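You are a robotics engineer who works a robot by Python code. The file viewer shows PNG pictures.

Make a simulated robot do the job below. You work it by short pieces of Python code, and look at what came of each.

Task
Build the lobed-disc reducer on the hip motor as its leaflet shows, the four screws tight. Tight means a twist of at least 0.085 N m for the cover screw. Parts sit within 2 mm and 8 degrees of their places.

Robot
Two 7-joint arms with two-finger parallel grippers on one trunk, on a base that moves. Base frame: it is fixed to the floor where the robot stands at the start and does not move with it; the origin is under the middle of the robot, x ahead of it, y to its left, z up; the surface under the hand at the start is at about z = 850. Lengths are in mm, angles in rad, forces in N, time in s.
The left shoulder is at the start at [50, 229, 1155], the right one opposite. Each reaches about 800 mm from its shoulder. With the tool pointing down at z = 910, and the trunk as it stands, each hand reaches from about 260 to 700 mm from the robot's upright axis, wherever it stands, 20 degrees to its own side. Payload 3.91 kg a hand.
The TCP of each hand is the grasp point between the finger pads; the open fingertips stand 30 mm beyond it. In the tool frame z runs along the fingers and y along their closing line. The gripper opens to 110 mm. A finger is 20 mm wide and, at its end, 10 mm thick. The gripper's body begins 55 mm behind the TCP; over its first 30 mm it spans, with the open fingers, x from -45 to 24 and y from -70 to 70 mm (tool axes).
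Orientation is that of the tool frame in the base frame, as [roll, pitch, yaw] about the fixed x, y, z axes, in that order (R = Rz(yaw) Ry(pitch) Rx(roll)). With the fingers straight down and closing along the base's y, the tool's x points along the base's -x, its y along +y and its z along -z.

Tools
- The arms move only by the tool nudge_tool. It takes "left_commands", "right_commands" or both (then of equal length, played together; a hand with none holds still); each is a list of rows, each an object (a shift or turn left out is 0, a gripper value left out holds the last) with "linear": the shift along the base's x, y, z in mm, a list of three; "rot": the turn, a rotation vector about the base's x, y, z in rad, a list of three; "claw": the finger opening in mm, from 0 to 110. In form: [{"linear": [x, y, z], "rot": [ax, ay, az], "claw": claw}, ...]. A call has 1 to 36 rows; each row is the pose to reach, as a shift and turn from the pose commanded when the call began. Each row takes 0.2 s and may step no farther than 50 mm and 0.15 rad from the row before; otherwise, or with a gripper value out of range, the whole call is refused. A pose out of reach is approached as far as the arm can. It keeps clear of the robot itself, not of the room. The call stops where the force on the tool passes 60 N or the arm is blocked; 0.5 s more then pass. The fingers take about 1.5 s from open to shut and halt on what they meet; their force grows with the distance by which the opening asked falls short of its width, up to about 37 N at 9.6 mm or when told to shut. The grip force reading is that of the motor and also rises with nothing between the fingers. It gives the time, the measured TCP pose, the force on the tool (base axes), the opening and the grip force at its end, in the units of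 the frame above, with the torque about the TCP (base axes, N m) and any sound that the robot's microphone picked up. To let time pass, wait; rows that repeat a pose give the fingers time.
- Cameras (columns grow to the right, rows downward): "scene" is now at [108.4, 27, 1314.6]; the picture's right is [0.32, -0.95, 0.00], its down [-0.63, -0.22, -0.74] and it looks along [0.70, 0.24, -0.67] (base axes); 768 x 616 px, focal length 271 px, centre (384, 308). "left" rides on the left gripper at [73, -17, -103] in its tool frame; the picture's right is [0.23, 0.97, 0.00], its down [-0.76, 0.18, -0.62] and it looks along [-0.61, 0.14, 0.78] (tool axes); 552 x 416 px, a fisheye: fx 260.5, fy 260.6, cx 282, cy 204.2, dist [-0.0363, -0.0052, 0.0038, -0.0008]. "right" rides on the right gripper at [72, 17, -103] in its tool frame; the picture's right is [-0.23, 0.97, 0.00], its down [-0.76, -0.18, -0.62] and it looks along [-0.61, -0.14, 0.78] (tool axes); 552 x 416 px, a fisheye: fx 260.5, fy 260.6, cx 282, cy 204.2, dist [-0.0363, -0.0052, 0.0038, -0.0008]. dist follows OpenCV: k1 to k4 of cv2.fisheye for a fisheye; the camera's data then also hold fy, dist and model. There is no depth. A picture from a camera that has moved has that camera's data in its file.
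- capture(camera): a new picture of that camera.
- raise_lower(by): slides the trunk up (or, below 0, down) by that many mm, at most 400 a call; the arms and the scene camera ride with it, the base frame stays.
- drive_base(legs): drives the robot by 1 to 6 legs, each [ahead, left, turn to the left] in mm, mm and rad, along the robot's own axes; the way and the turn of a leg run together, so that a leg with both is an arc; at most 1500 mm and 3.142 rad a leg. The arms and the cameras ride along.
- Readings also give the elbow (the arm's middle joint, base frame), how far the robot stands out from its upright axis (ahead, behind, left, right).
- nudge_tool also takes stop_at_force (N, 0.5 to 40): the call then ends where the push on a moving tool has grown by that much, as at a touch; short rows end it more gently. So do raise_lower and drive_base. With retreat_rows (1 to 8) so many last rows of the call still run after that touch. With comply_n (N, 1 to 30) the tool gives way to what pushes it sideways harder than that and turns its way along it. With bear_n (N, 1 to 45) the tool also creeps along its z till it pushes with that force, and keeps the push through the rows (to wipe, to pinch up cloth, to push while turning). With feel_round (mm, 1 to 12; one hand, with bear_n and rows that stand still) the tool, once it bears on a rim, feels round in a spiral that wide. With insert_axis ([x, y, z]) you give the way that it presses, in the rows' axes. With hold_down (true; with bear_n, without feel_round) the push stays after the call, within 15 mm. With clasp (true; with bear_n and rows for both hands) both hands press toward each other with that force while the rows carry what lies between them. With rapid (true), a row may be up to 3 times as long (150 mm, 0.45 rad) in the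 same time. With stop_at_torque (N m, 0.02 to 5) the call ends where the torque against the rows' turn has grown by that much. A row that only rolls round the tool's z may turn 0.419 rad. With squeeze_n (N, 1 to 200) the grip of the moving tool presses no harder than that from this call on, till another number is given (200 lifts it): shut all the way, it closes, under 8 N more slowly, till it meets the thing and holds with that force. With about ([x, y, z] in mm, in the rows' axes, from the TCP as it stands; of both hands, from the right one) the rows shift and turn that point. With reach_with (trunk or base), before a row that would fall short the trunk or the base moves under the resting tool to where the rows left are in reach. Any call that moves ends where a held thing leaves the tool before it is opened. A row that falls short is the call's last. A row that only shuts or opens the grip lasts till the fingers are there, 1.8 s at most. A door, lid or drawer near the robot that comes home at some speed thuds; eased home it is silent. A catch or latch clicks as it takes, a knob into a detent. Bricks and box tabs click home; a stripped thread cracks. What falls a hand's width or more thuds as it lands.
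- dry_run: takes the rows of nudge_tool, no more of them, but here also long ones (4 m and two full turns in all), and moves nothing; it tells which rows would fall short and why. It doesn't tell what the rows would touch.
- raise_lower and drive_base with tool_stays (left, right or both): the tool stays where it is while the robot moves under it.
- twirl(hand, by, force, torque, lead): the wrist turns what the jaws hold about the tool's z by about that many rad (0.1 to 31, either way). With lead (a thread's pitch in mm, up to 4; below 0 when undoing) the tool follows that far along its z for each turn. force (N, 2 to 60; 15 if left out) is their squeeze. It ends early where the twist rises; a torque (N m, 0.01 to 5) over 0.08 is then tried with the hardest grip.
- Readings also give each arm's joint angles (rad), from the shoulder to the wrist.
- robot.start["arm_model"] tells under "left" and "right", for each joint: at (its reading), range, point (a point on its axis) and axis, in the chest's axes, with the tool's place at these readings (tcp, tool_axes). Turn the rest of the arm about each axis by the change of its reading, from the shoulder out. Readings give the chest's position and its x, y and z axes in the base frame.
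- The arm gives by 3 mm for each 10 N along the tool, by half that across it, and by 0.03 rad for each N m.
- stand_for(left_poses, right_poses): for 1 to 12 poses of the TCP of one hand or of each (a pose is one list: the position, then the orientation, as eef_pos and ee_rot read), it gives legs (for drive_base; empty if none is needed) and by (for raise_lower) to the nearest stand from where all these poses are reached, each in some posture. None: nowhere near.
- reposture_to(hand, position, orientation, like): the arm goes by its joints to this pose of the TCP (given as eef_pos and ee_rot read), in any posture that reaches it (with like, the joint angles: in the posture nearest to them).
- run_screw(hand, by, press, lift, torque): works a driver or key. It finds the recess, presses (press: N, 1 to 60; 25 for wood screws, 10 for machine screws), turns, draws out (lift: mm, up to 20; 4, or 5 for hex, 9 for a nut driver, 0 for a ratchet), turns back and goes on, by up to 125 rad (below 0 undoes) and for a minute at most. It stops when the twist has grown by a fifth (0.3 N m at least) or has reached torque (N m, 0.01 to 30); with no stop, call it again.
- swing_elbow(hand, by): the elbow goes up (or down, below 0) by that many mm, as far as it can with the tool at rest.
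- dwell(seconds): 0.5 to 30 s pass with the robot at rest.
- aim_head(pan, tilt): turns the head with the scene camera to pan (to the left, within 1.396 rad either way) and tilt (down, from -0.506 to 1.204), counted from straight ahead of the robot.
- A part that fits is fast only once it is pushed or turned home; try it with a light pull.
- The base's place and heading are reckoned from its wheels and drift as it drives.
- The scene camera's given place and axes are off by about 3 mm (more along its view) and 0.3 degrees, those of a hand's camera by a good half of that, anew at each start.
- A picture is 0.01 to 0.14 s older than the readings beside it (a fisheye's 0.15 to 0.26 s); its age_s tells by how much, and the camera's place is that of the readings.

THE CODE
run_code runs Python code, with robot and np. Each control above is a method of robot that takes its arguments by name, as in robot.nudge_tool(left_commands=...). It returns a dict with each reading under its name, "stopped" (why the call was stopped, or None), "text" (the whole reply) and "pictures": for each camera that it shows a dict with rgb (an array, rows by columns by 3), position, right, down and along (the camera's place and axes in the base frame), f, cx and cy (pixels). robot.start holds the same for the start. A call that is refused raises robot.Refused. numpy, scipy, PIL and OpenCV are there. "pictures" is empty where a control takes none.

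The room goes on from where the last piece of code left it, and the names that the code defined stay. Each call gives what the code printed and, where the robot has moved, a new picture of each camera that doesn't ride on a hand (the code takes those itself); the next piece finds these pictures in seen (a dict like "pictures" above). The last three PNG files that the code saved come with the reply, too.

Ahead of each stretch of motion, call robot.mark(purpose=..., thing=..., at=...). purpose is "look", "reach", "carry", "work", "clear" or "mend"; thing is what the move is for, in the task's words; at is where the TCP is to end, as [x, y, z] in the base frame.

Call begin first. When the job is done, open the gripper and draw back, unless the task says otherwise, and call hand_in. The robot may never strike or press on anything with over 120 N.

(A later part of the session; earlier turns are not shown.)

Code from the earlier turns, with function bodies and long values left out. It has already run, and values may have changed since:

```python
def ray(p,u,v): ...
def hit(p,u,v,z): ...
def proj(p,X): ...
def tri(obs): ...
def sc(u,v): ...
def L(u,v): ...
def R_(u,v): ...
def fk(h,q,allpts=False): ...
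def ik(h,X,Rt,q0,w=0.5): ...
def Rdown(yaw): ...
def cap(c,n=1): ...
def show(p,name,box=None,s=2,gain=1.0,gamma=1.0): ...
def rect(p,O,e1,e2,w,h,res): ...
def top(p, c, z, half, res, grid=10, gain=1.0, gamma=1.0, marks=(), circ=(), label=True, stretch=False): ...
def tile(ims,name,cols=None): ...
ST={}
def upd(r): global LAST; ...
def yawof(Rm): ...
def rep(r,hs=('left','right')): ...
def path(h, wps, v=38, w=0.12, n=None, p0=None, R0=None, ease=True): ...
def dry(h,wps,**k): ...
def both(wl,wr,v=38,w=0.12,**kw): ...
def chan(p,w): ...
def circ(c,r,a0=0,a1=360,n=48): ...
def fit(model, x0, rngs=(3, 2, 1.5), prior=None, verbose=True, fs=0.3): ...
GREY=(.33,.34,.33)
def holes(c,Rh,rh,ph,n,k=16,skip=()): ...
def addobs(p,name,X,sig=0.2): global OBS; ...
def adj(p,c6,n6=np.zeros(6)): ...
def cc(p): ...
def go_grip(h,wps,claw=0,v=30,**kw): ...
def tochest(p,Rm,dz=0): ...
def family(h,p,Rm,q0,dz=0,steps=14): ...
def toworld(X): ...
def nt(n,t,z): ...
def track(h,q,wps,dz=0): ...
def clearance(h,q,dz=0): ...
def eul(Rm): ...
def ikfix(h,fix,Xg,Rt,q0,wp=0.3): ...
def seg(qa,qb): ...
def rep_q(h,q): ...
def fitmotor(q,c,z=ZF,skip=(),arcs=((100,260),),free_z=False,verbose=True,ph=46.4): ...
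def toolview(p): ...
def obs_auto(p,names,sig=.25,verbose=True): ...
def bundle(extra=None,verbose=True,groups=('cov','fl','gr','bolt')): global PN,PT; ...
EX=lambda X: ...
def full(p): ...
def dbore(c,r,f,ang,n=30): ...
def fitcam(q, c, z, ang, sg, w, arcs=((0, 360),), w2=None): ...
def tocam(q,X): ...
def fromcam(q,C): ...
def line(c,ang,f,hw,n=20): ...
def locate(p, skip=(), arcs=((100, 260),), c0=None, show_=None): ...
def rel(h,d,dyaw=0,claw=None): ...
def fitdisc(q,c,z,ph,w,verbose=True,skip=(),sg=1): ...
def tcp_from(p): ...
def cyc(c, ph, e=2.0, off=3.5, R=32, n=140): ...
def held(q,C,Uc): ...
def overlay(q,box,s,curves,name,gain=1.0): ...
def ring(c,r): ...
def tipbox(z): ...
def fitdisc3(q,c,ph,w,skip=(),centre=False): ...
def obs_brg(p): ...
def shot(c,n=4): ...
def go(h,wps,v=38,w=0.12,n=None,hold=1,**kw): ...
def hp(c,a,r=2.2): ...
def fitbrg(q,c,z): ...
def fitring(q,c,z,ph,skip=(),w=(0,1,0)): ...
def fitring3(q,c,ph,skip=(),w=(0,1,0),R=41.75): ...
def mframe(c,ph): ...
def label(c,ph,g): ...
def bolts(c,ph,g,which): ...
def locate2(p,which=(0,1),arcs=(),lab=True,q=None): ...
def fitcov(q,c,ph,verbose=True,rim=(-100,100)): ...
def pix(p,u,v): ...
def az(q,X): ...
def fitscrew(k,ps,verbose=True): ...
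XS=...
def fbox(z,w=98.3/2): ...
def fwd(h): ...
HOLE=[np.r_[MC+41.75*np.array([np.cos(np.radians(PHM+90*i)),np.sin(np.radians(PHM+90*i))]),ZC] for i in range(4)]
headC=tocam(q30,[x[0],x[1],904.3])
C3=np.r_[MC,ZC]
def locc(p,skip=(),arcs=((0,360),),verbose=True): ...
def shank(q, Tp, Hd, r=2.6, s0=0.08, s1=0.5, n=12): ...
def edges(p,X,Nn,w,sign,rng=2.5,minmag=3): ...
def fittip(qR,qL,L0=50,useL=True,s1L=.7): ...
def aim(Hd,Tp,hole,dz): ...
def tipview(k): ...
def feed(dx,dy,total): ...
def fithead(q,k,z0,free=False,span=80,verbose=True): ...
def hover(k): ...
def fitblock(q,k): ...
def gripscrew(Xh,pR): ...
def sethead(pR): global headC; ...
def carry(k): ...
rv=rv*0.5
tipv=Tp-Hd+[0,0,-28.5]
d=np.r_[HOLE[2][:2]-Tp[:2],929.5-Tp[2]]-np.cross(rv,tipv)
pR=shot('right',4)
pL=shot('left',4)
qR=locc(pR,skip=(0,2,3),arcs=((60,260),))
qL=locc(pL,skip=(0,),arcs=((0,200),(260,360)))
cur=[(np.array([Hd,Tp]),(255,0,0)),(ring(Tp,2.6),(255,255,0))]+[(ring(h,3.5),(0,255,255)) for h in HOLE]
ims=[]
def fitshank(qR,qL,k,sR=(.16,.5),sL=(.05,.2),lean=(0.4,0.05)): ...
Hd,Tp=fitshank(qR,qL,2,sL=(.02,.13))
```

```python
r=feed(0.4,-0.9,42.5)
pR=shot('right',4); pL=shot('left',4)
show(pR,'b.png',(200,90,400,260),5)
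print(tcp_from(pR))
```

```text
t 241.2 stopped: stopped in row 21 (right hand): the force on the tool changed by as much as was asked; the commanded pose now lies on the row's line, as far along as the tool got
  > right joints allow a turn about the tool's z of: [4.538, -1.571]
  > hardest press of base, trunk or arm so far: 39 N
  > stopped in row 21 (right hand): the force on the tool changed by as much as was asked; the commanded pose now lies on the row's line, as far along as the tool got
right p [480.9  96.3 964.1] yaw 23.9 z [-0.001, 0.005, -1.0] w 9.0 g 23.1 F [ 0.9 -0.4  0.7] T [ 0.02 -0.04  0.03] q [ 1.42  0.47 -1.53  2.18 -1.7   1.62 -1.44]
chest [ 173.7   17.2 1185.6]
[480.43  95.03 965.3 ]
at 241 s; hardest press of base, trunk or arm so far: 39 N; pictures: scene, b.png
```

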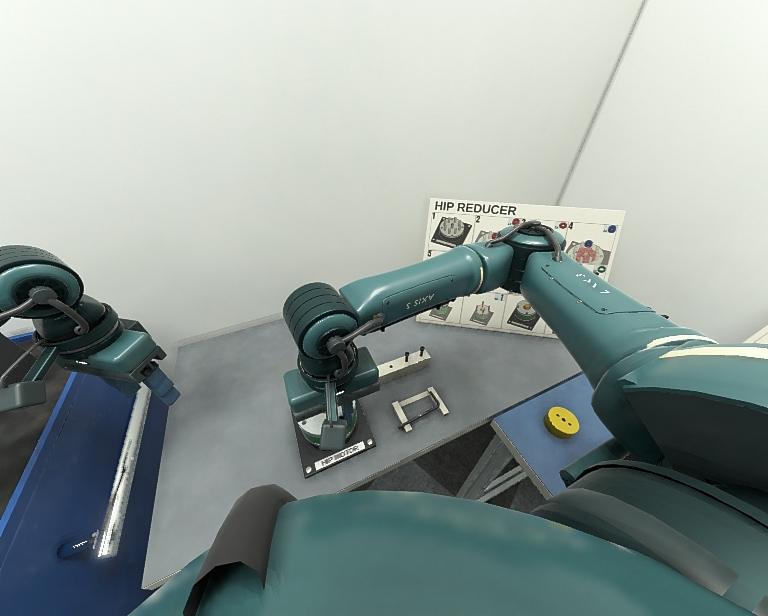

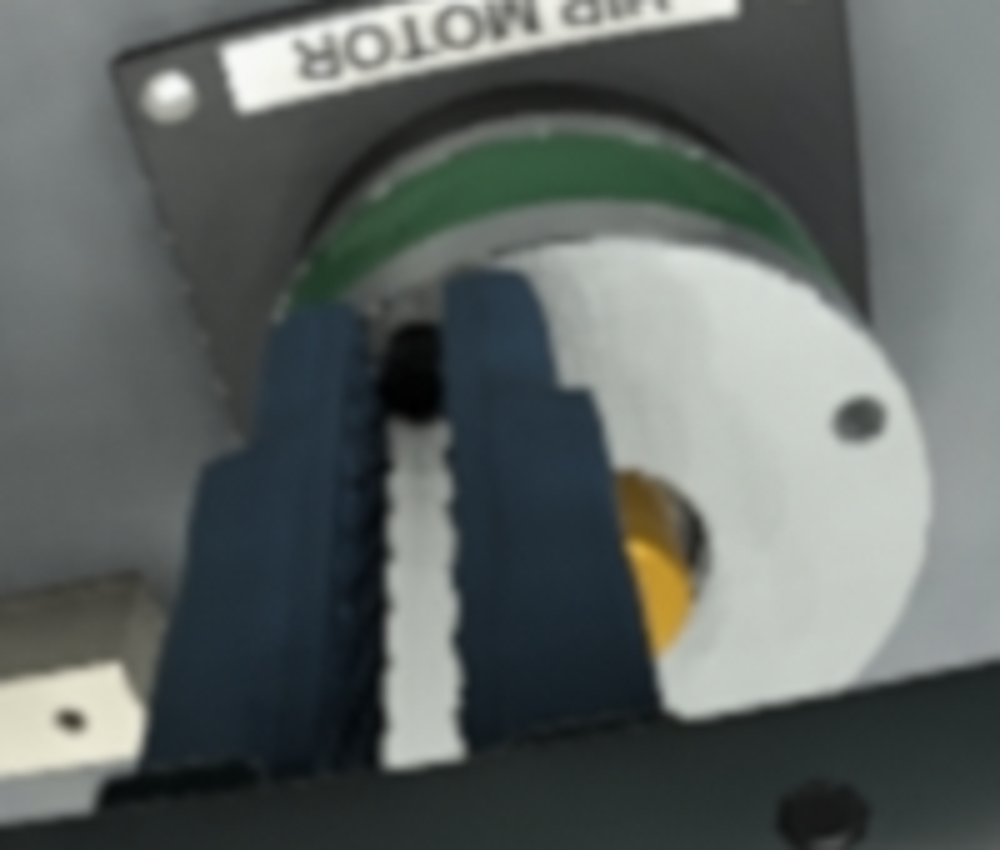

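```python
robot.mark(purpose='work',thing='cover screw 2',at=[481,96,961.6])
r=robot.twirl(hand='right',by=31,force=15,torque=0.12,lead=0.7); rep(r,('right',))
pR=shot('right',4); pL=shot('left',4)
show(pL,'a.png',(0,90,130,220),6)
show(pR,'b.png',(200,90,400,260),5)
```

```text
t 306.7 stopped: None
  > hardest press of base, trunk or arm so far: 39 N
  > fingers rolled: 23.038
  > strokes: 8
right p [482.8  96.4 960.8] yaw 142.8 z [-0.005, 0.016, -1.0] w 16.8 g 0.0 F [-0.1  0.2 -0.4] T [-0.01  0.    0.01] q [ 1.09  0.43 -1.24  2.18 -1.87  1.89  2.69]
chest [ 173.7   17.2 1185.6]
at 307 s; hardest press of base, trunk or arm so far: 39 N; pictures: scene, a.png, b.png
```

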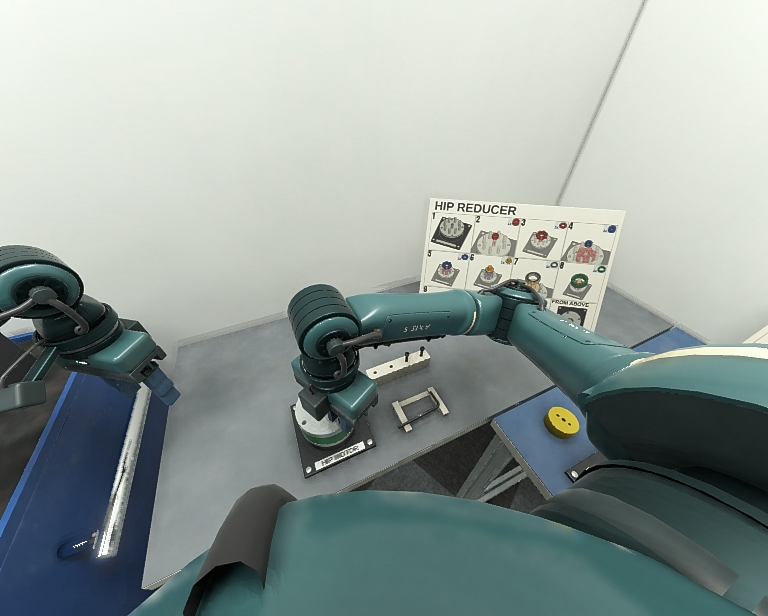

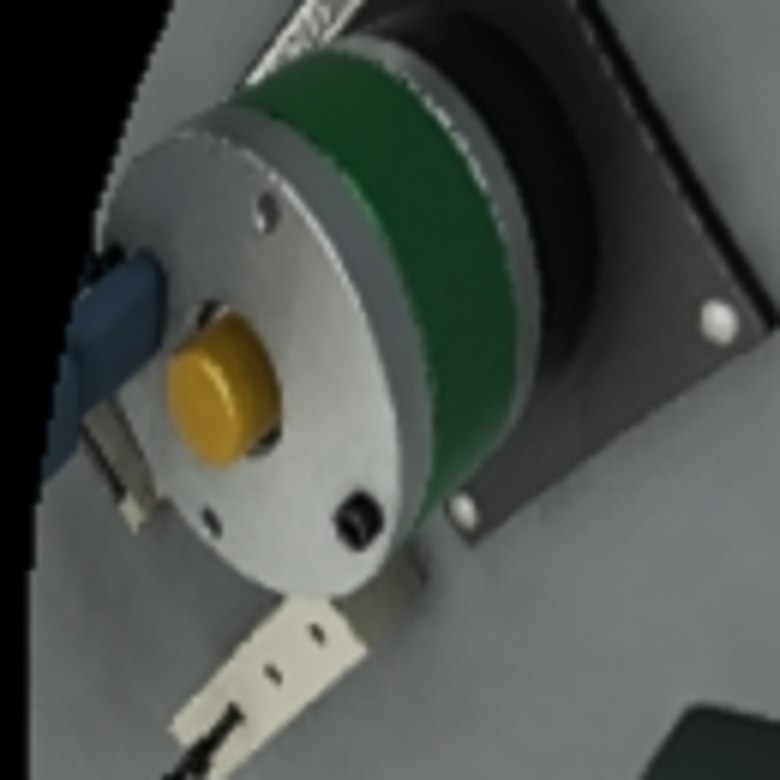

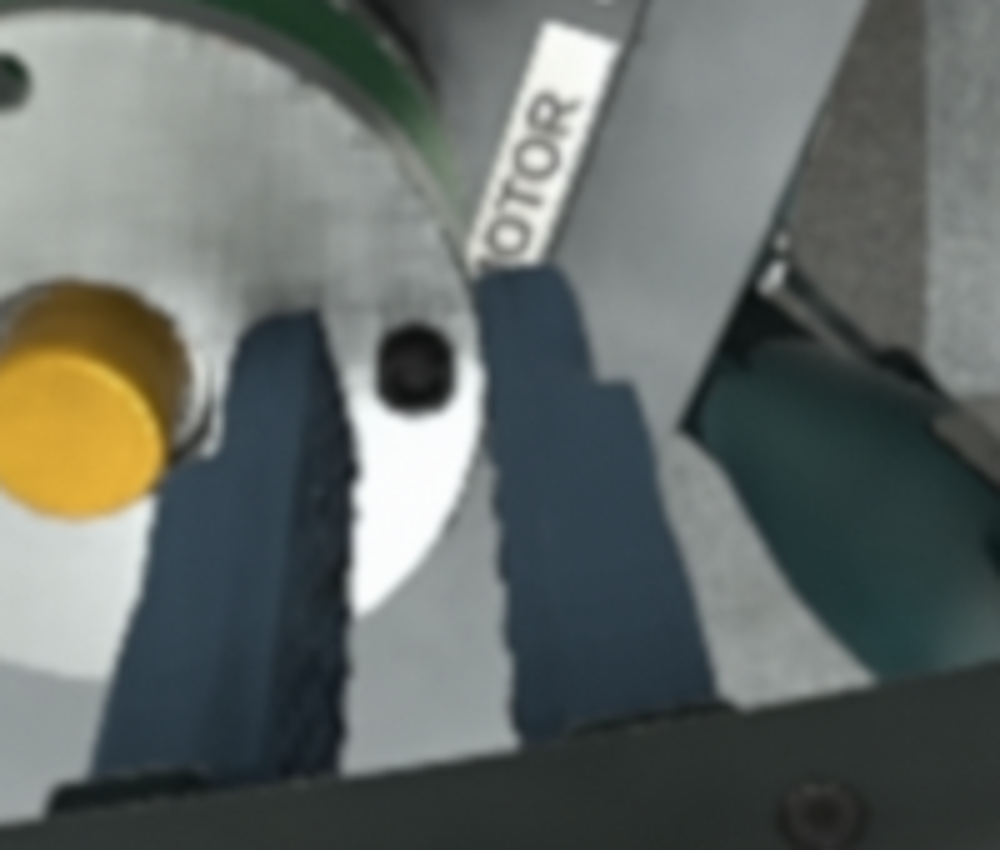

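```python
print(tcp_from(pR))
qR=locc(pR,skip=(0,1,2),arcs=((-100,-10),(215,235)))
H=fithead(qR,2,932.5); print(H, 'cam z diff',qR['position']-cc(pR)['position'])
cur=[(ring(H,4.5),(255,0,0)),(ring(HOLE[2],4.5),(0,255,255)),(ring(C3,49.3),(0,255,0)),(ring(HOLE[3],3.5),(0,255,0))]
overlay(qR,(190,80,330,230),7,cur,'b.png',1.2)
```

```text
[483.99  95.97 960.69]
fit [510.69, 127.74, 925.03, 3.56, 46.82] n 56 med 0.16
fit [932.84, -0.31, 4.51] n 25 med 0.14
[483.28  95.94 932.84] cam z diff [ 0.47 -1.91  0.57]
at 307 s; hardest press of base, trunk or arm so far: 39 N; pictures: b.png
```

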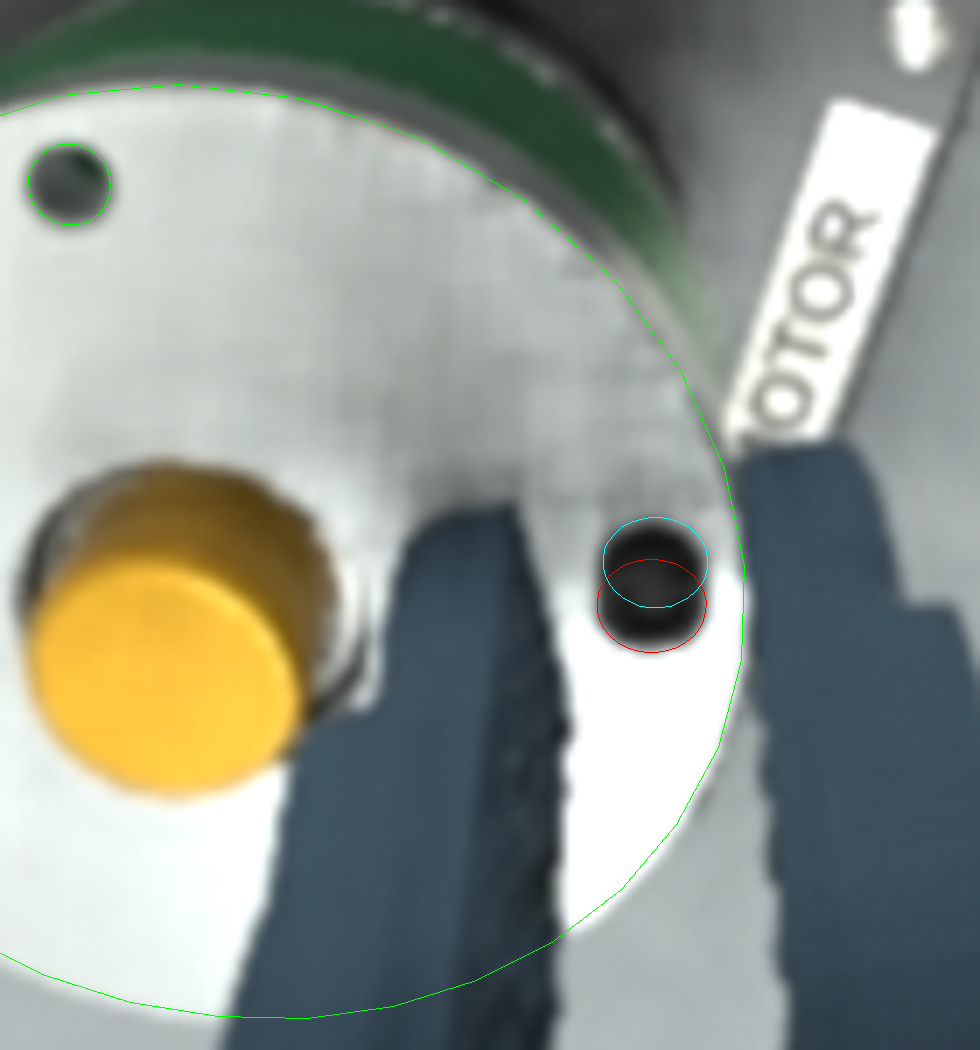

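```python
r=robot.twirl(hand='right',by=12,force=15,torque=0.12,lead=0.3); rep(r,('right',))
pR=shot('right',4); pL=shot('left',4)
show(pL,'a.png',(0,90,130,220),6)
show(pR,'b.png',(200,90,400,260),5)
print(tcp_from(pR))
```

```text
t 333.1 stopped: the twist at the wrist rose to the torque asked for
  > hardest press of base, trunk or arm so far: 39 N
  > fingers rolled: 1.518
  > strokes: 4
  > stopped: the twist at the wrist rose to the torque asked for
right p [483.1  96.5 961. ] yaw -96.5 z [-0.01, 0.01, -1.0] w 16.6 g 0.0 F [ 0.3  0.2 -0.1] T [ 0.   -0.04  0.02] q [ 1.25  0.47 -1.38  2.17 -1.78  1.75  0.62]
chest [ 173.7   17.2 1185.6]
[484.33  97.13 959.96]
at 333 s; hardest press of base, trunk or arm so far: 39 N; pictures: scene, a.png, b.png
```

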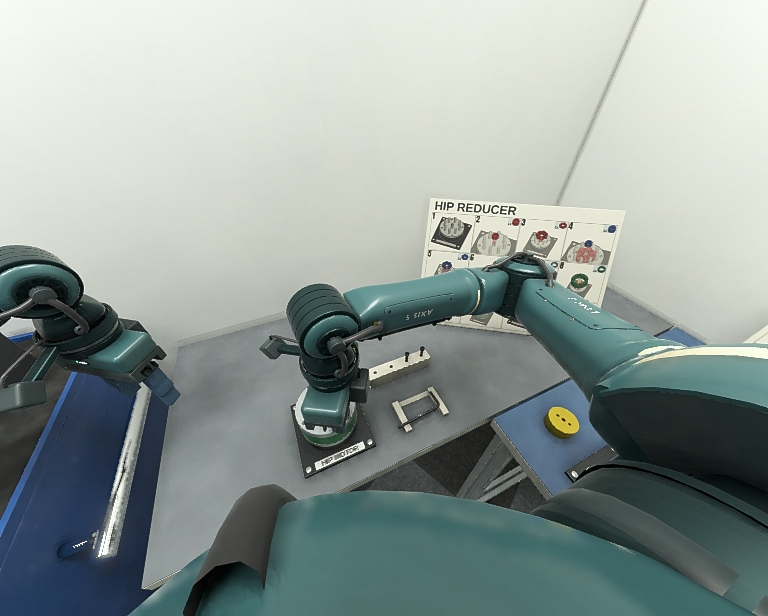

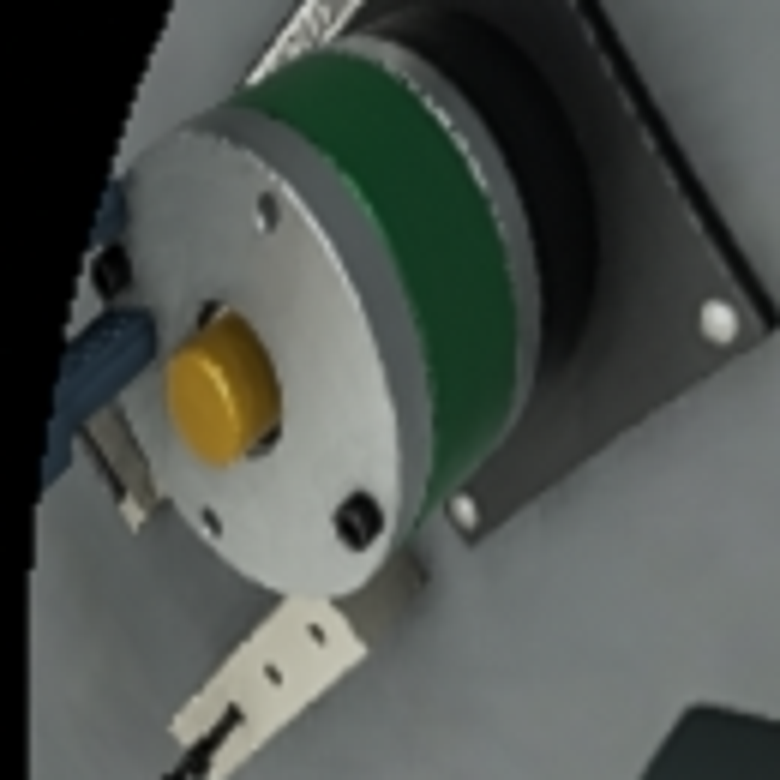

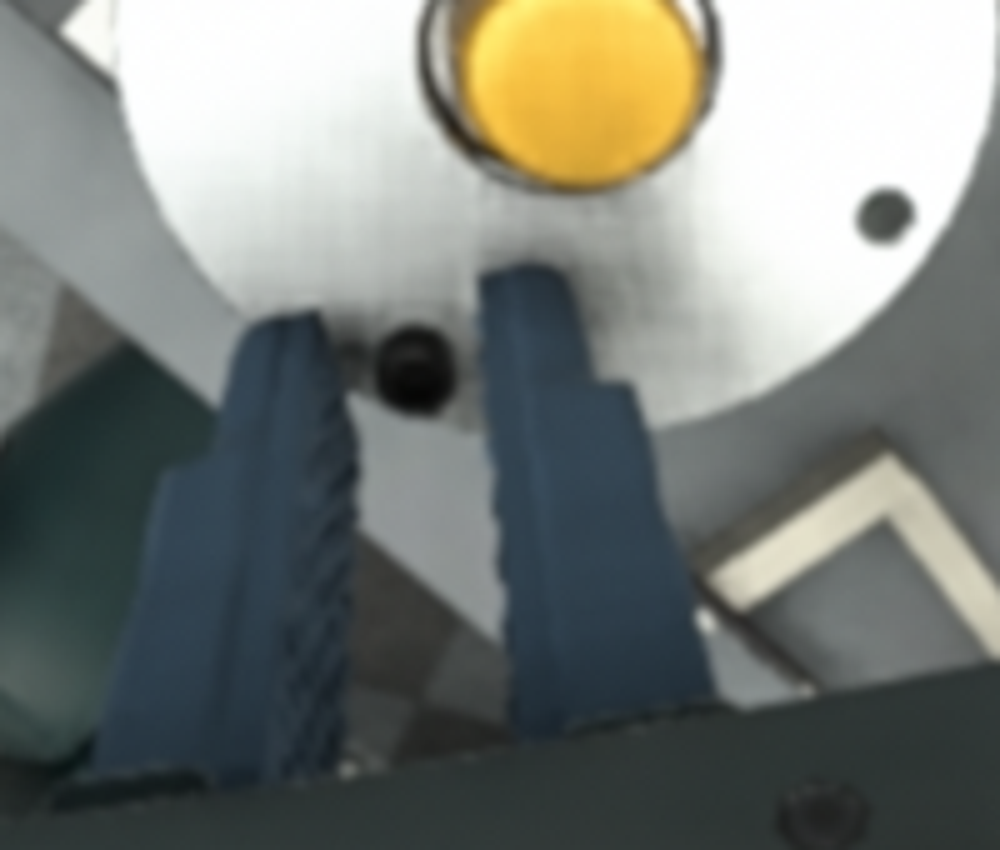

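```python
pR=shot('right',8); pL=shot('left',8)
qR=locc(pR,skip=(0,2),arcs=((80,200),(280,380)))
H=fithead(qR,2,932.5); print(H, 'cam diff',qR['position']-cc(pR)['position'])
qL=locc(pL,skip=(0,2),arcs=((0,180),(290,360)))
print(fithead(qL,2,932.),fithead(qL,0,932.))
def headview(q,k,z=931.7,n=12,g=1.4):
    uv=proj(q,HOLE[k]+[0,0,3]).astype(int)
    return overlay(q,(uv[0]-n,uv[1]-n,uv[0]+n,uv[1]+n),200//n,[(ring(np.r_[HOLE[k][:2],z],4.5),(255,0,0)),(ring(HOLE[k],4.5),(0,255,255))],'/tmp/t.png',g)
tile([headview(qL,0),headview(qL,2,g=2),headview(qR,2,n=20)],'a.png')
```

```text
fit [512.16, 125.76, 925.1, 3.61, 46.47] n 94 med 0.16
fit [931.37, 0.33, 4.5] n 25 med 0.14
[483.35  95.63 931.37] cam diff [-0.28  0.22  0.5 ]
fit [512.26, 127.44, 926.5, 3.18, 46.44] n 97 med 0.14
fit [931.41, 0.9, 4.5] n 25 med 0.1
fit [931.71, 0.44, 4.5] n 25 med 0.1
[483.93  95.91 931.41] [541.02 156.41 931.71]
at 333 s; hardest press of base, trunk or arm so far: 39 N; pictures: t.png, a.png
```

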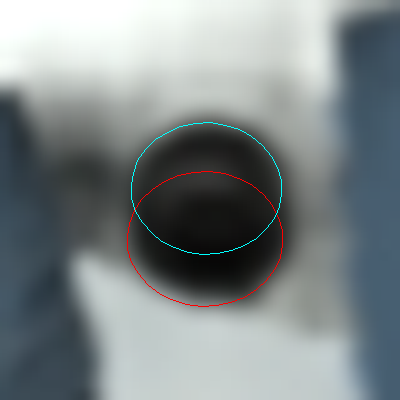

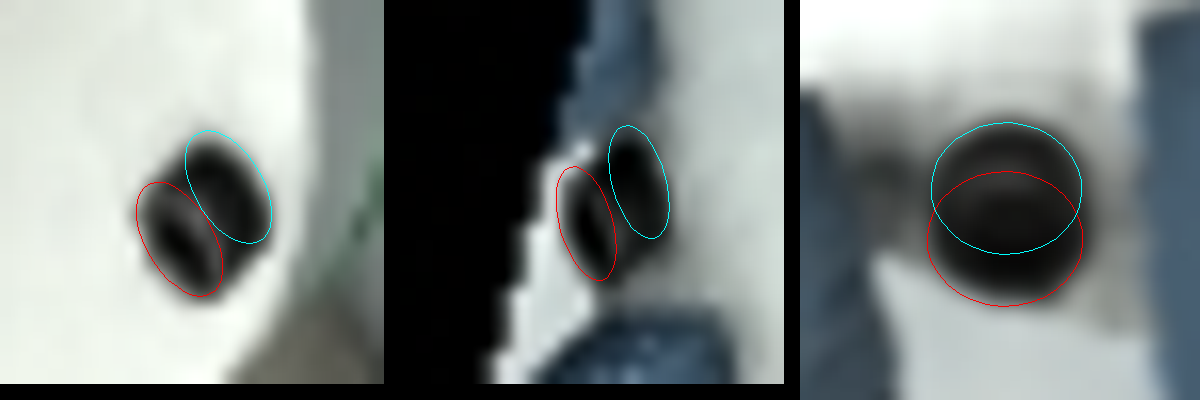

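```python
wps,tgt=hover(2)
robot.mark(purpose='reach',thing='cover screw 3',at=[float(round(tgt[0],1)),float(round(tgt[1],1)),932.5])
r=go('right',wps,v=38,w=0.13,hold=2)
pR=shot('right',4); qR=cc(pR); print('tcp_from',tcp_from(pR))
x,y=fitblock(qR,2)
uv=proj(qR,np.r_[XS[2][:2],900]).astype(int)
cur=[(ring([x[0],x[1],904.2],x[2]),(255,0,0)),(ring([y[0],y[1],880],y[2]),(0,255,255))]
overlay(qR,(uv[0]-50,uv[1]-40,uv[0]+50,uv[1]+40),9,cur,'b.png',1.2)
```

```text
t 337.8 stopped: None
  > right joints allow a turn about the tool's z of: [5.061, -0.873]
  > hardest press of base, trunk or arm so far: 39 N
right p [637.1 -19.3 950.9] yaw 23.6 z [-0.005, -0.001, -1.0] w 21.9 g 0.1 F [ 0.3  0.2 -0.7] T [-0.02  0.02  0.01] q [ 1.32  0.95 -1.41  2.01 -1.72  1.59 -2.09]
chest [ 172.7   16.8 1184.5]
tcp_from [635.74 -20.3  952.41]
fit [636.44, -18.18, 4.52] n 25 med 0.11
fit [636.44, -18.18, 3.49] n 25 med 0.04
at 338 s; hardest press of base, trunk or arm so far: 39 N; pictures: scene, b.png
```

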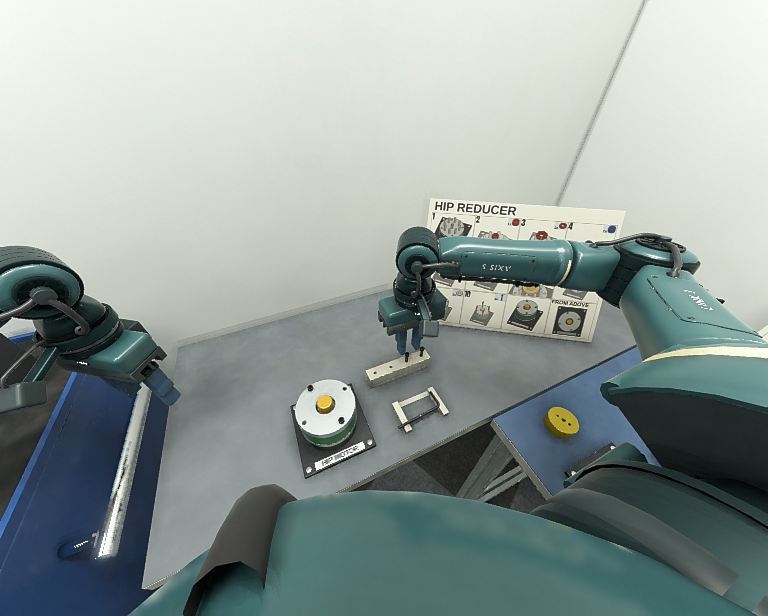

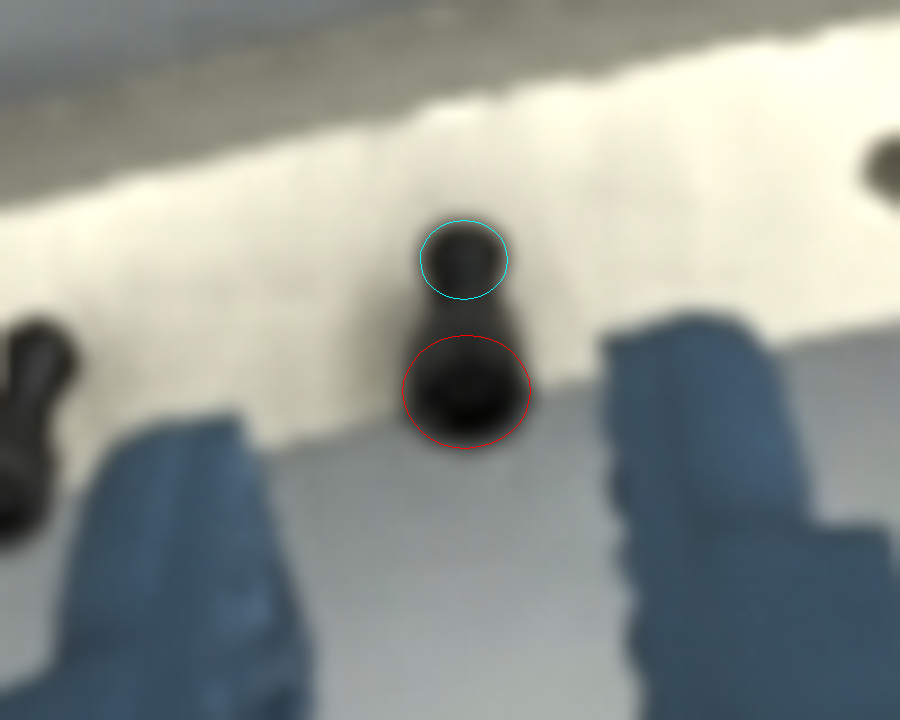

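```python
r=gripscrew(x[:2],pR)
pR=shot('right',4); qR=cc(pR); print('tcp_from',tcp_from(pR))
H=sethead(pR)
uv=proj(qR,H).astype(int)
overlay(qR,(uv[0]-30,uv[1]-35,uv[0]+30,uv[1]+25),12,[(ring(H,4.5),(255,0,0)),(ring([y[0],y[1],880],3.5),(0,255,255))],'b.png',1.6)
rows=carry(1)
print((np.array([x_['linear'] for x_ in rows])+ST['right']['p']).round(1))
```

```text
d [ -0.71   1.41 -19.61]
t 339.6 stopped: None
  > right joints allow a turn about the tool's z of: [5.061, -0.873]
  > hardest press of base, trunk or arm so far: 39 N
right p [634.9 -15.7 931.1] yaw 23.6 z [-0.005, -0.001, -1.0] w 9.0 g 24.2 F [0.7 0.3 0.6] T [0.06 0.01 0.02] q [ 1.28  0.94 -1.44  2.   -1.76  1.55 -2.09]
chest [ 172.7   16.8 1184.5]
tcp_from [634.48 -17.29 931.93]
fit [0.17] n 12 med 0.1
head rel tcp [  1.58   0.8  -28.42]
[[ 634.9  -15.7  935.1]
 [ 634.9  -15.7  945.1]
 [ 634.9  -15.7  959.1]
 [ 634.9  -15.7  976.1]
 [ 623.6   -3.2  992.9]
 [ 611.5   10.  1007.3]
 [ 598.8   24.  1016.9]
 [ 585.1   39.1 1021.9]
 [ 570.4   55.2 1026.1]
 [ 555.2   71.9 1029.4]
 [ 539.8   88.8 1031.4]
 [ 524.7  105.4 1032. ]
 [ 509.9  121.7 1030.3]
 [ 495.1  137.9 1026.5]
 [ 484.   150.1 1022.4]
 [ 480.3  154.2 1021. ]
 [ 480.3  154.2 1021. ]
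 [ 480.3  154.2 1021. ]]
at 340 s; hardest press of base, trunk or arm so far: 39 N; pictures: scene, b.png
```

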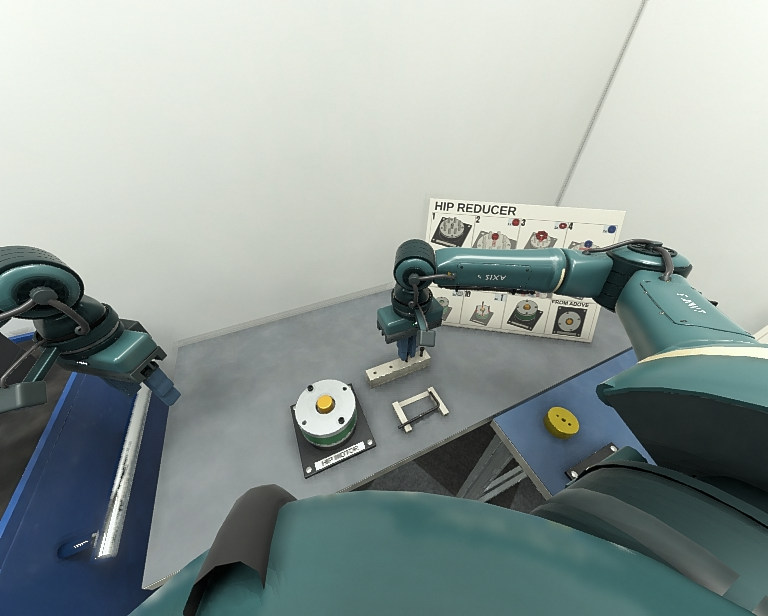

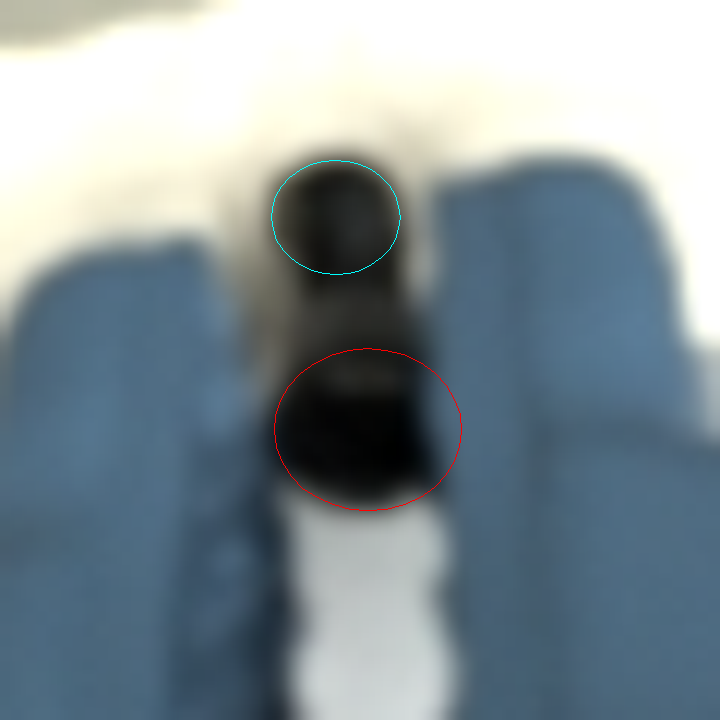

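```python
r=robot.nudge_tool(right_commands=rows); rep(r,('right',))
pR=shot('right',4); pL=shot('left',4)
qR=locc(pR,skip=(0,2,3),arcs=((90,280),))
qL=locc(pL,skip=(0,2),arcs=((0,190),(290,360)))
Hd,Tp=fittip(qR,qL,51.3,useL=False)
Hd,Tp=fittip(qR,qL,51.3,useL=True,s1L=.5)
d,rv=aim(Hd,Tp,HOLE[1],928.8-Tp[2]); print(d,np.degrees(rv))
tipview(1)
show(pR,'b.png',(160,60,400,260),4)
```

```text
t 343.4 stopped: None
  > right joints allow a turn about the tool's z of: [4.363, -1.396]
  > hardest press of base, trunk or arm so far: 39 N
right p [ 480.4  153.6 1021.1] yaw 23.6 z [-0.005, -0.001, -1.0] w 9.0 g 23.7 F [-0.8  0.3 -0.1] T [ 0.    0.01 -0.01] q [ 1.51  0.29 -1.42  1.99 -1.57  1.72 -1.44]
chest [ 174.3   15.8 1184. ]
fit [510.76, 127.27, 925.82, 3.5, 46.91] n 60 med 0.14
fit [512.45, 127.04, 926.47, 3.36, 46.67] n 99 med 0.15
head [482.35 151.63 992.81] tip [483.32 150.21 941.51] r 2.53 length 51.3 dl [0. 0.]
head [482.35 151.63 992.81] tip [482.76 150.14 942.77] r 2.56 length 50.0 dl [-0.32 -0.02]
[ -0.63   2.64 -13.93] [1.46 0.39 0.  ]
at 343 s; hardest press of base, trunk or arm so far: 39 N; pictures: scene, t.png, a.png, b.png
```

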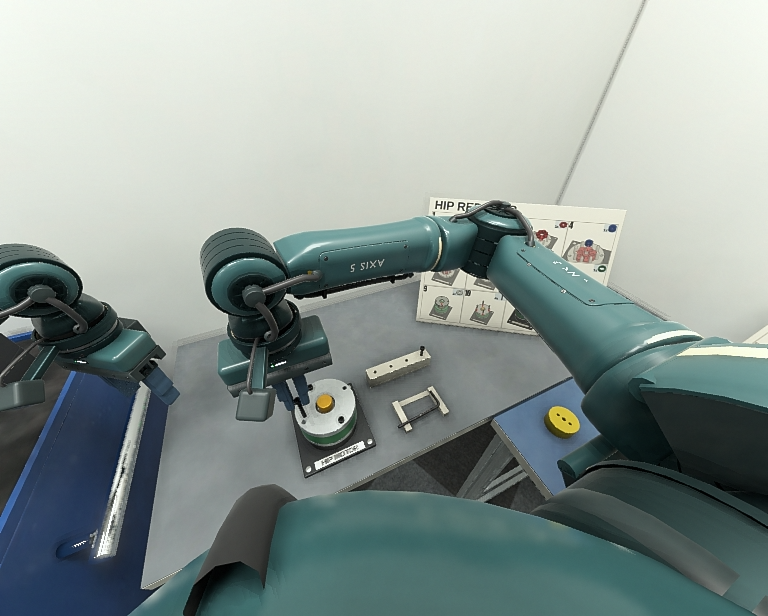

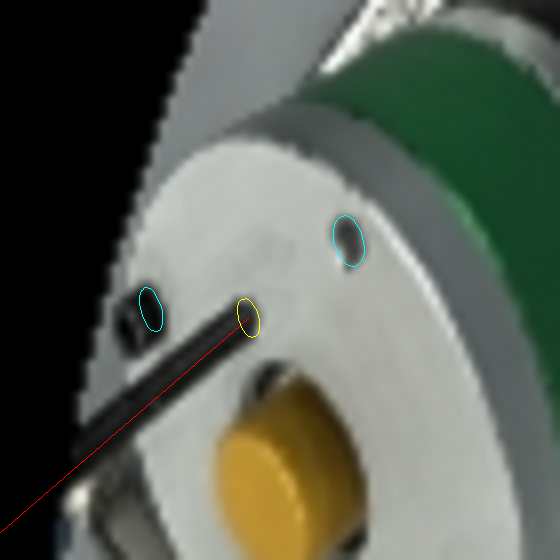

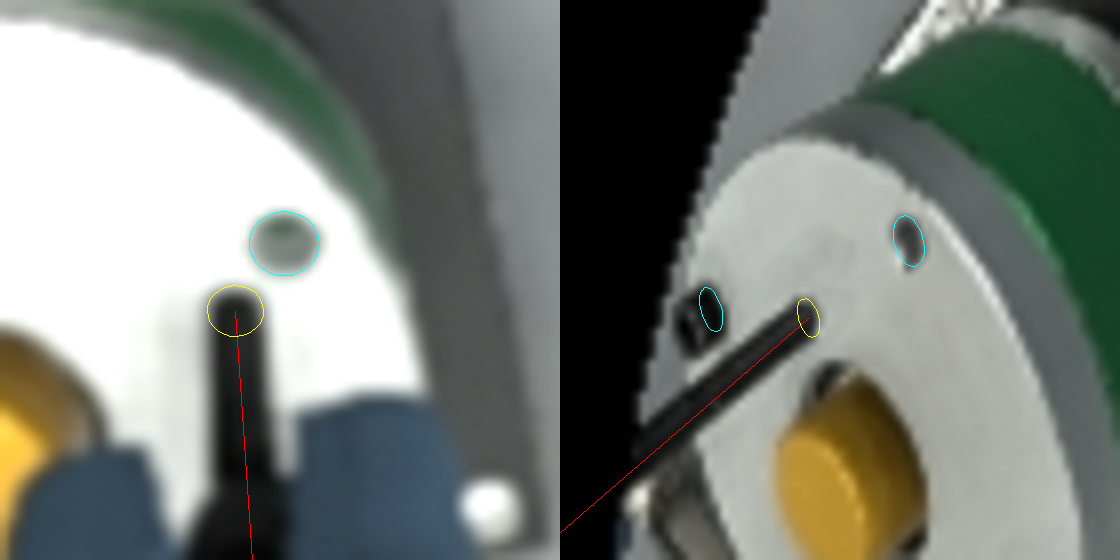

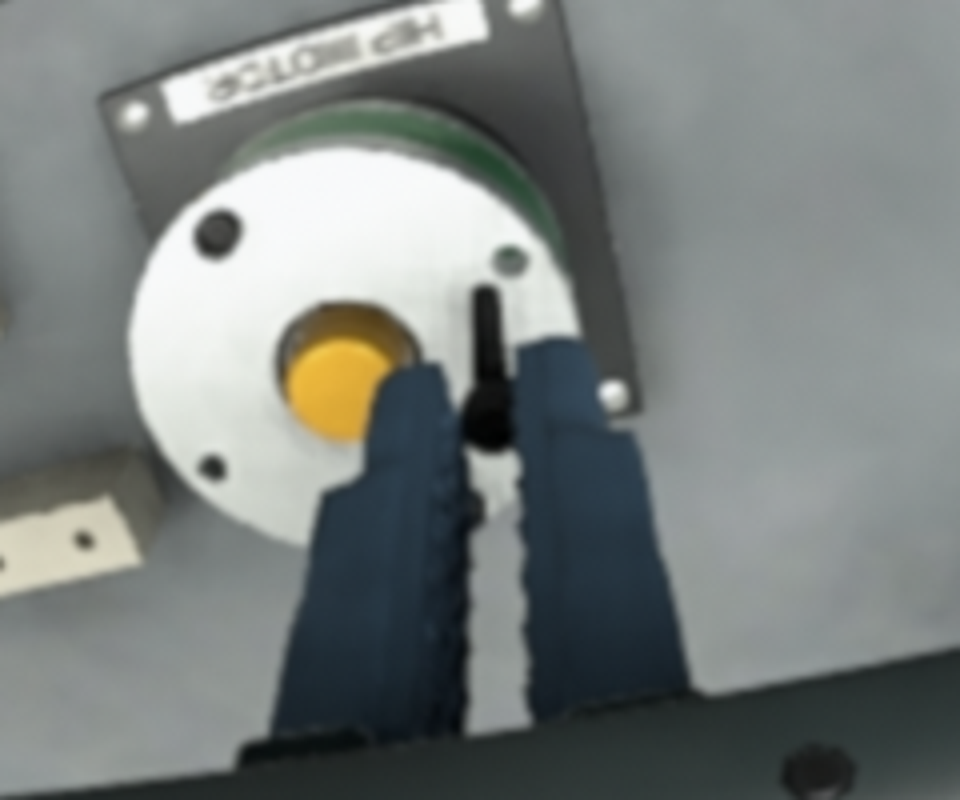

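```python
rv=rv*0.7; tipv=Tp-Hd+[0,0,-28.5]; d=np.r_[HOLE[1][:2]-Tp[:2],929.8-Tp[2]]-np.cross(rv,tipv); print(d)
lean=(Tp-Hd+np.cross(rv,Tp-Hd))[:2]
r=go('right',[(ST['right']['p']+d,rv,None)],v=8,hold=2)
pR=shot('right',4); pL=shot('left',4)
qR=locc(pR,skip=(0,1,2),arcs=((100,330),))
qL=locc(pL,skip=(0,1,2),arcs=((0,190),(290,360)))
Hd,Tp=fitshank(qR,qL,1,sL=(.03,.3),lean=lean)
```

```text
[ -0.79   3.24 -12.94]
t 344.5 stopped: None
  > right joints allow a turn about the tool's z of: [4.363, -1.396]
  > hardest press of base, trunk or arm so far: 39 N
right p [ 479.7  157.  1008.9] yaw 24.0 z [-0.005, 0.013, -1.0] w 9.0 g 23.7 F [ 0.7  0.  -0.1] T [0.03 0.01 0.  ] q [ 1.49  0.28 -1.44  1.98 -1.6   1.69 -1.45]
chest [ 174.3   15.8 1184. ]
fit [512.94, 126.06, 926.44, 3.25, 46.06] n 68 med 0.11
fit [512.69, 126.61, 926.08, 3.25, 46.65] n 75 med 0.15
fit [481.61, 155.4, 2.6] n 51 med 0.15
head [480.73 156.23 979.97] tip [481.61 155.4  928.67] err [-0.02 -0.63 -3.07]
at 345 s; hardest press of base, trunk or arm so far: 39 N; pictures: scene, t.png, a.png
```

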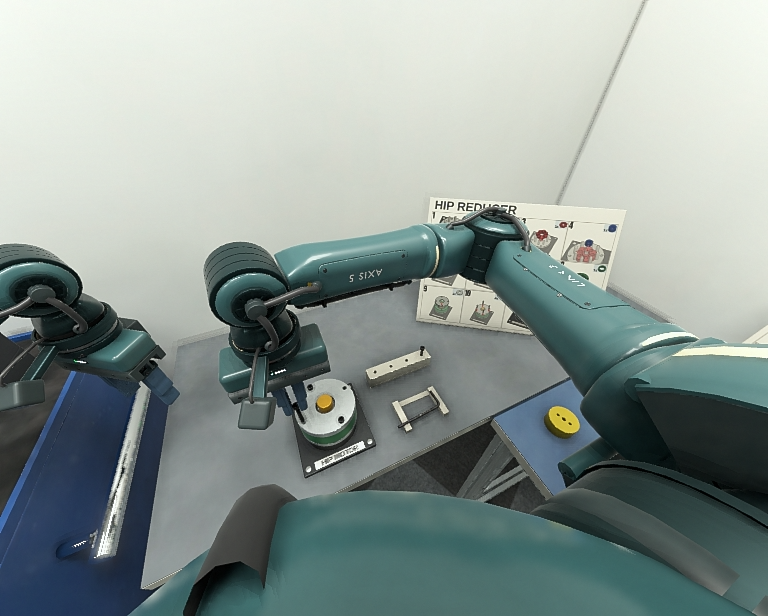

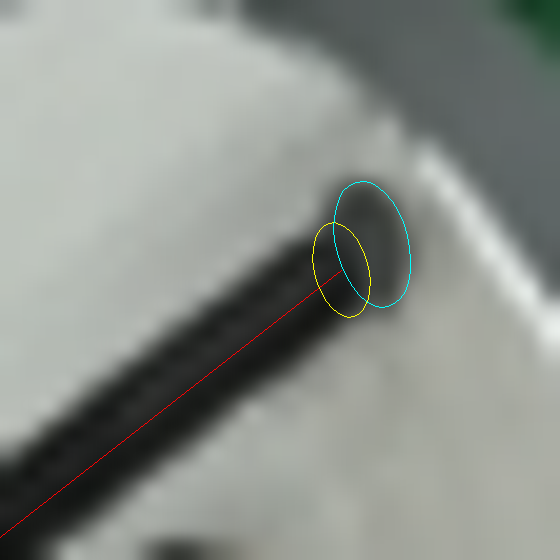

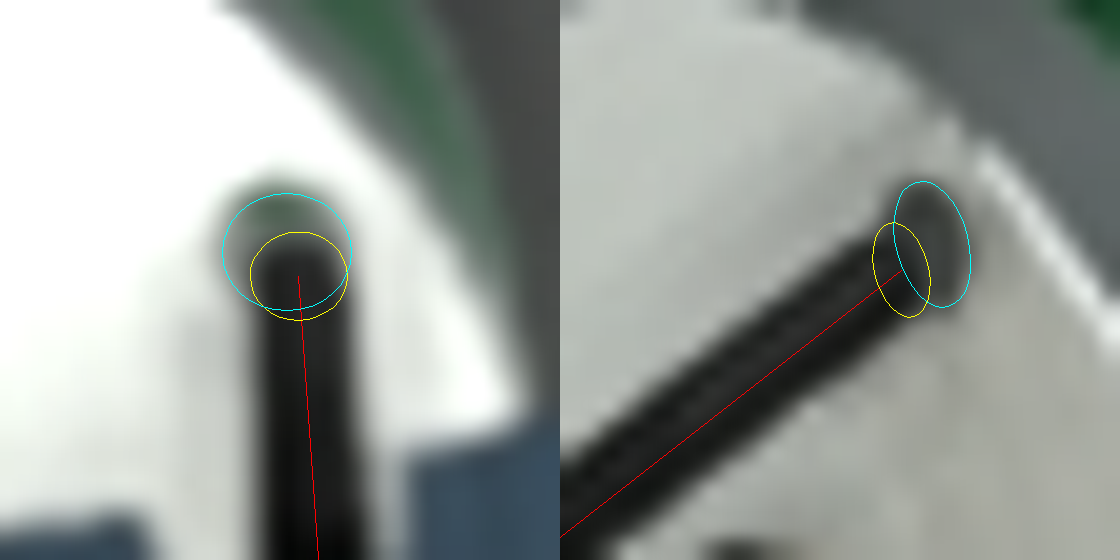

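```python
r=feed(0.2,-1.0,43)
pR=shot('right',4); pL=shot('left',4)
show(pR,'b.png',(200,90,400,260),5)
show(pL,'a.png',(0,90,130,220),6)
print(tcp_from(pR))
```

```text
t 349.3 stopped: stopped in row 21 (right hand): the force on the tool changed by as much as was asked; the commanded pose now lies on the row's line, as far along as the tool got
  > right joints allow a turn about the tool's z of: [4.538, -1.571]
  > hardest press of base, trunk or arm so far: 39 N
  > stopped in row 21 (right hand): the force on the tool changed by as much as was asked; the commanded pose now lies on the row's line, as far along as the tool got
right p [480.3 156.  964.9] yaw 24.0 z [-0.005, 0.013, -1.0] w 8.9 g 23.5 F [ 0.4 -0.4 -0.2] T [-0.02 -0.04 -0.03] q [ 1.42  0.29 -1.52  1.98 -1.71  1.62 -1.46]
chest [ 174.3   15.8 1184. ]
[479.31 154.79 964.95]
at 349 s; hardest press of base, trunk or arm so far: 39 N; pictures: scene, b.png, a.png
```

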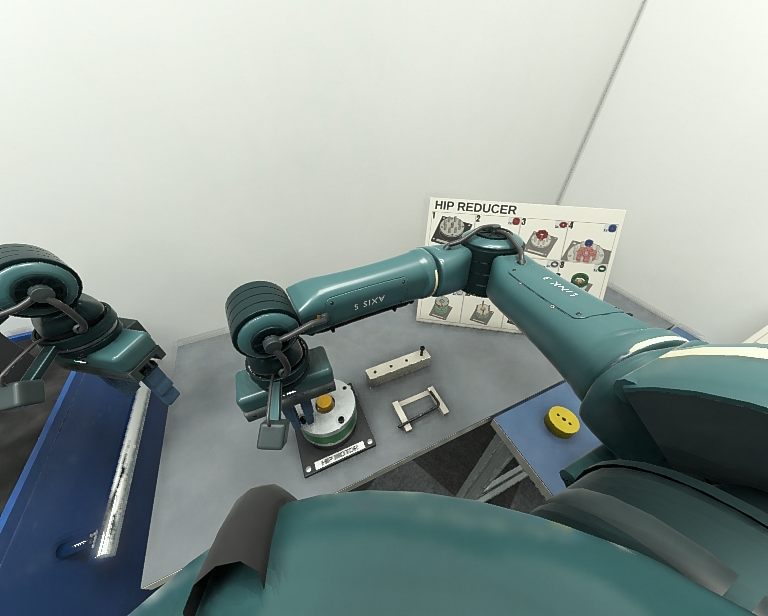

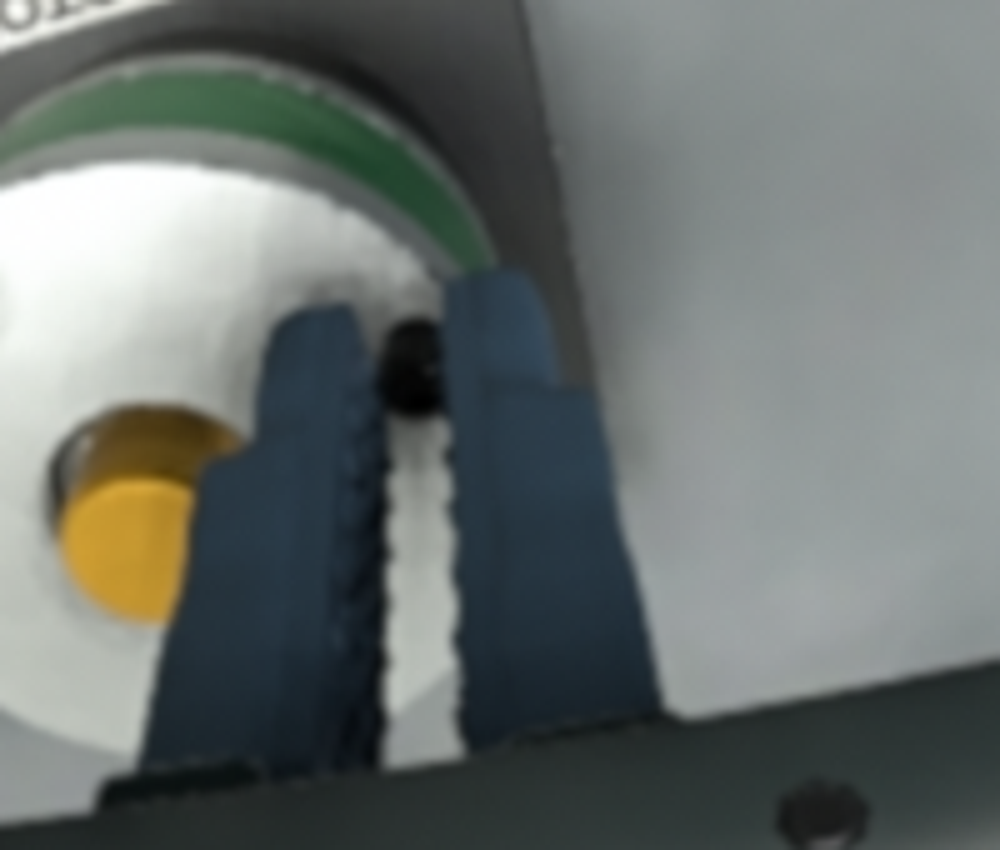

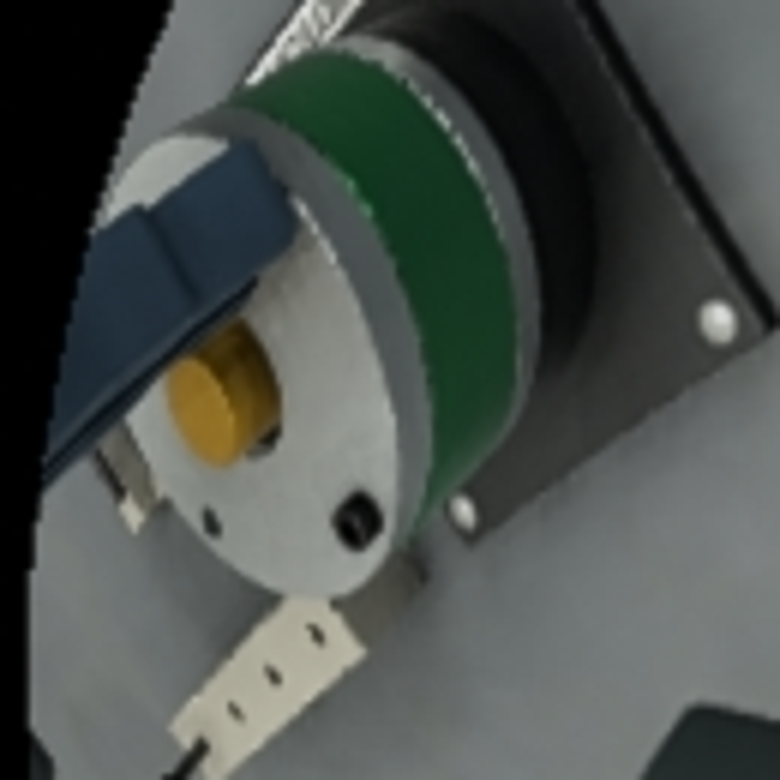

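```python
robot.mark(purpose='work',thing='cover screw 3',at=[480.5,155.5,961.8])
r=robot.twirl(hand='right',by=31,force=15,torque=0.12,lead=0.7); rep(r,('right',))
pR=shot('right',4); pL=shot('left',4)
show(pL,'a.png',(0,90,130,220),6)
show(pR,'b.png',(200,90,400,260),5)
print(tcp_from(pR))
```

```text
t 412.0 stopped: None
  > hardest press of base, trunk or arm so far: 39 N
  > fingers rolled: 23.038
  > strokes: 8
right p [481.  155.5 961.8] yaw 142.8 z [0.013, 0.019, -1.0] w 16.5 g 0.0 F [-1.2  0.2 -1. ] T [ 0.    0.   -0.01] q [ 1.22  0.27 -1.35  1.99 -1.86  1.81  2.71]
chest [ 174.3   15.8 1184. ]
[481.17 154.96 961.6 ]
at 412 s; hardest press of base, trunk or arm so far: 39 N; pictures: scene, a.png, b.png
```

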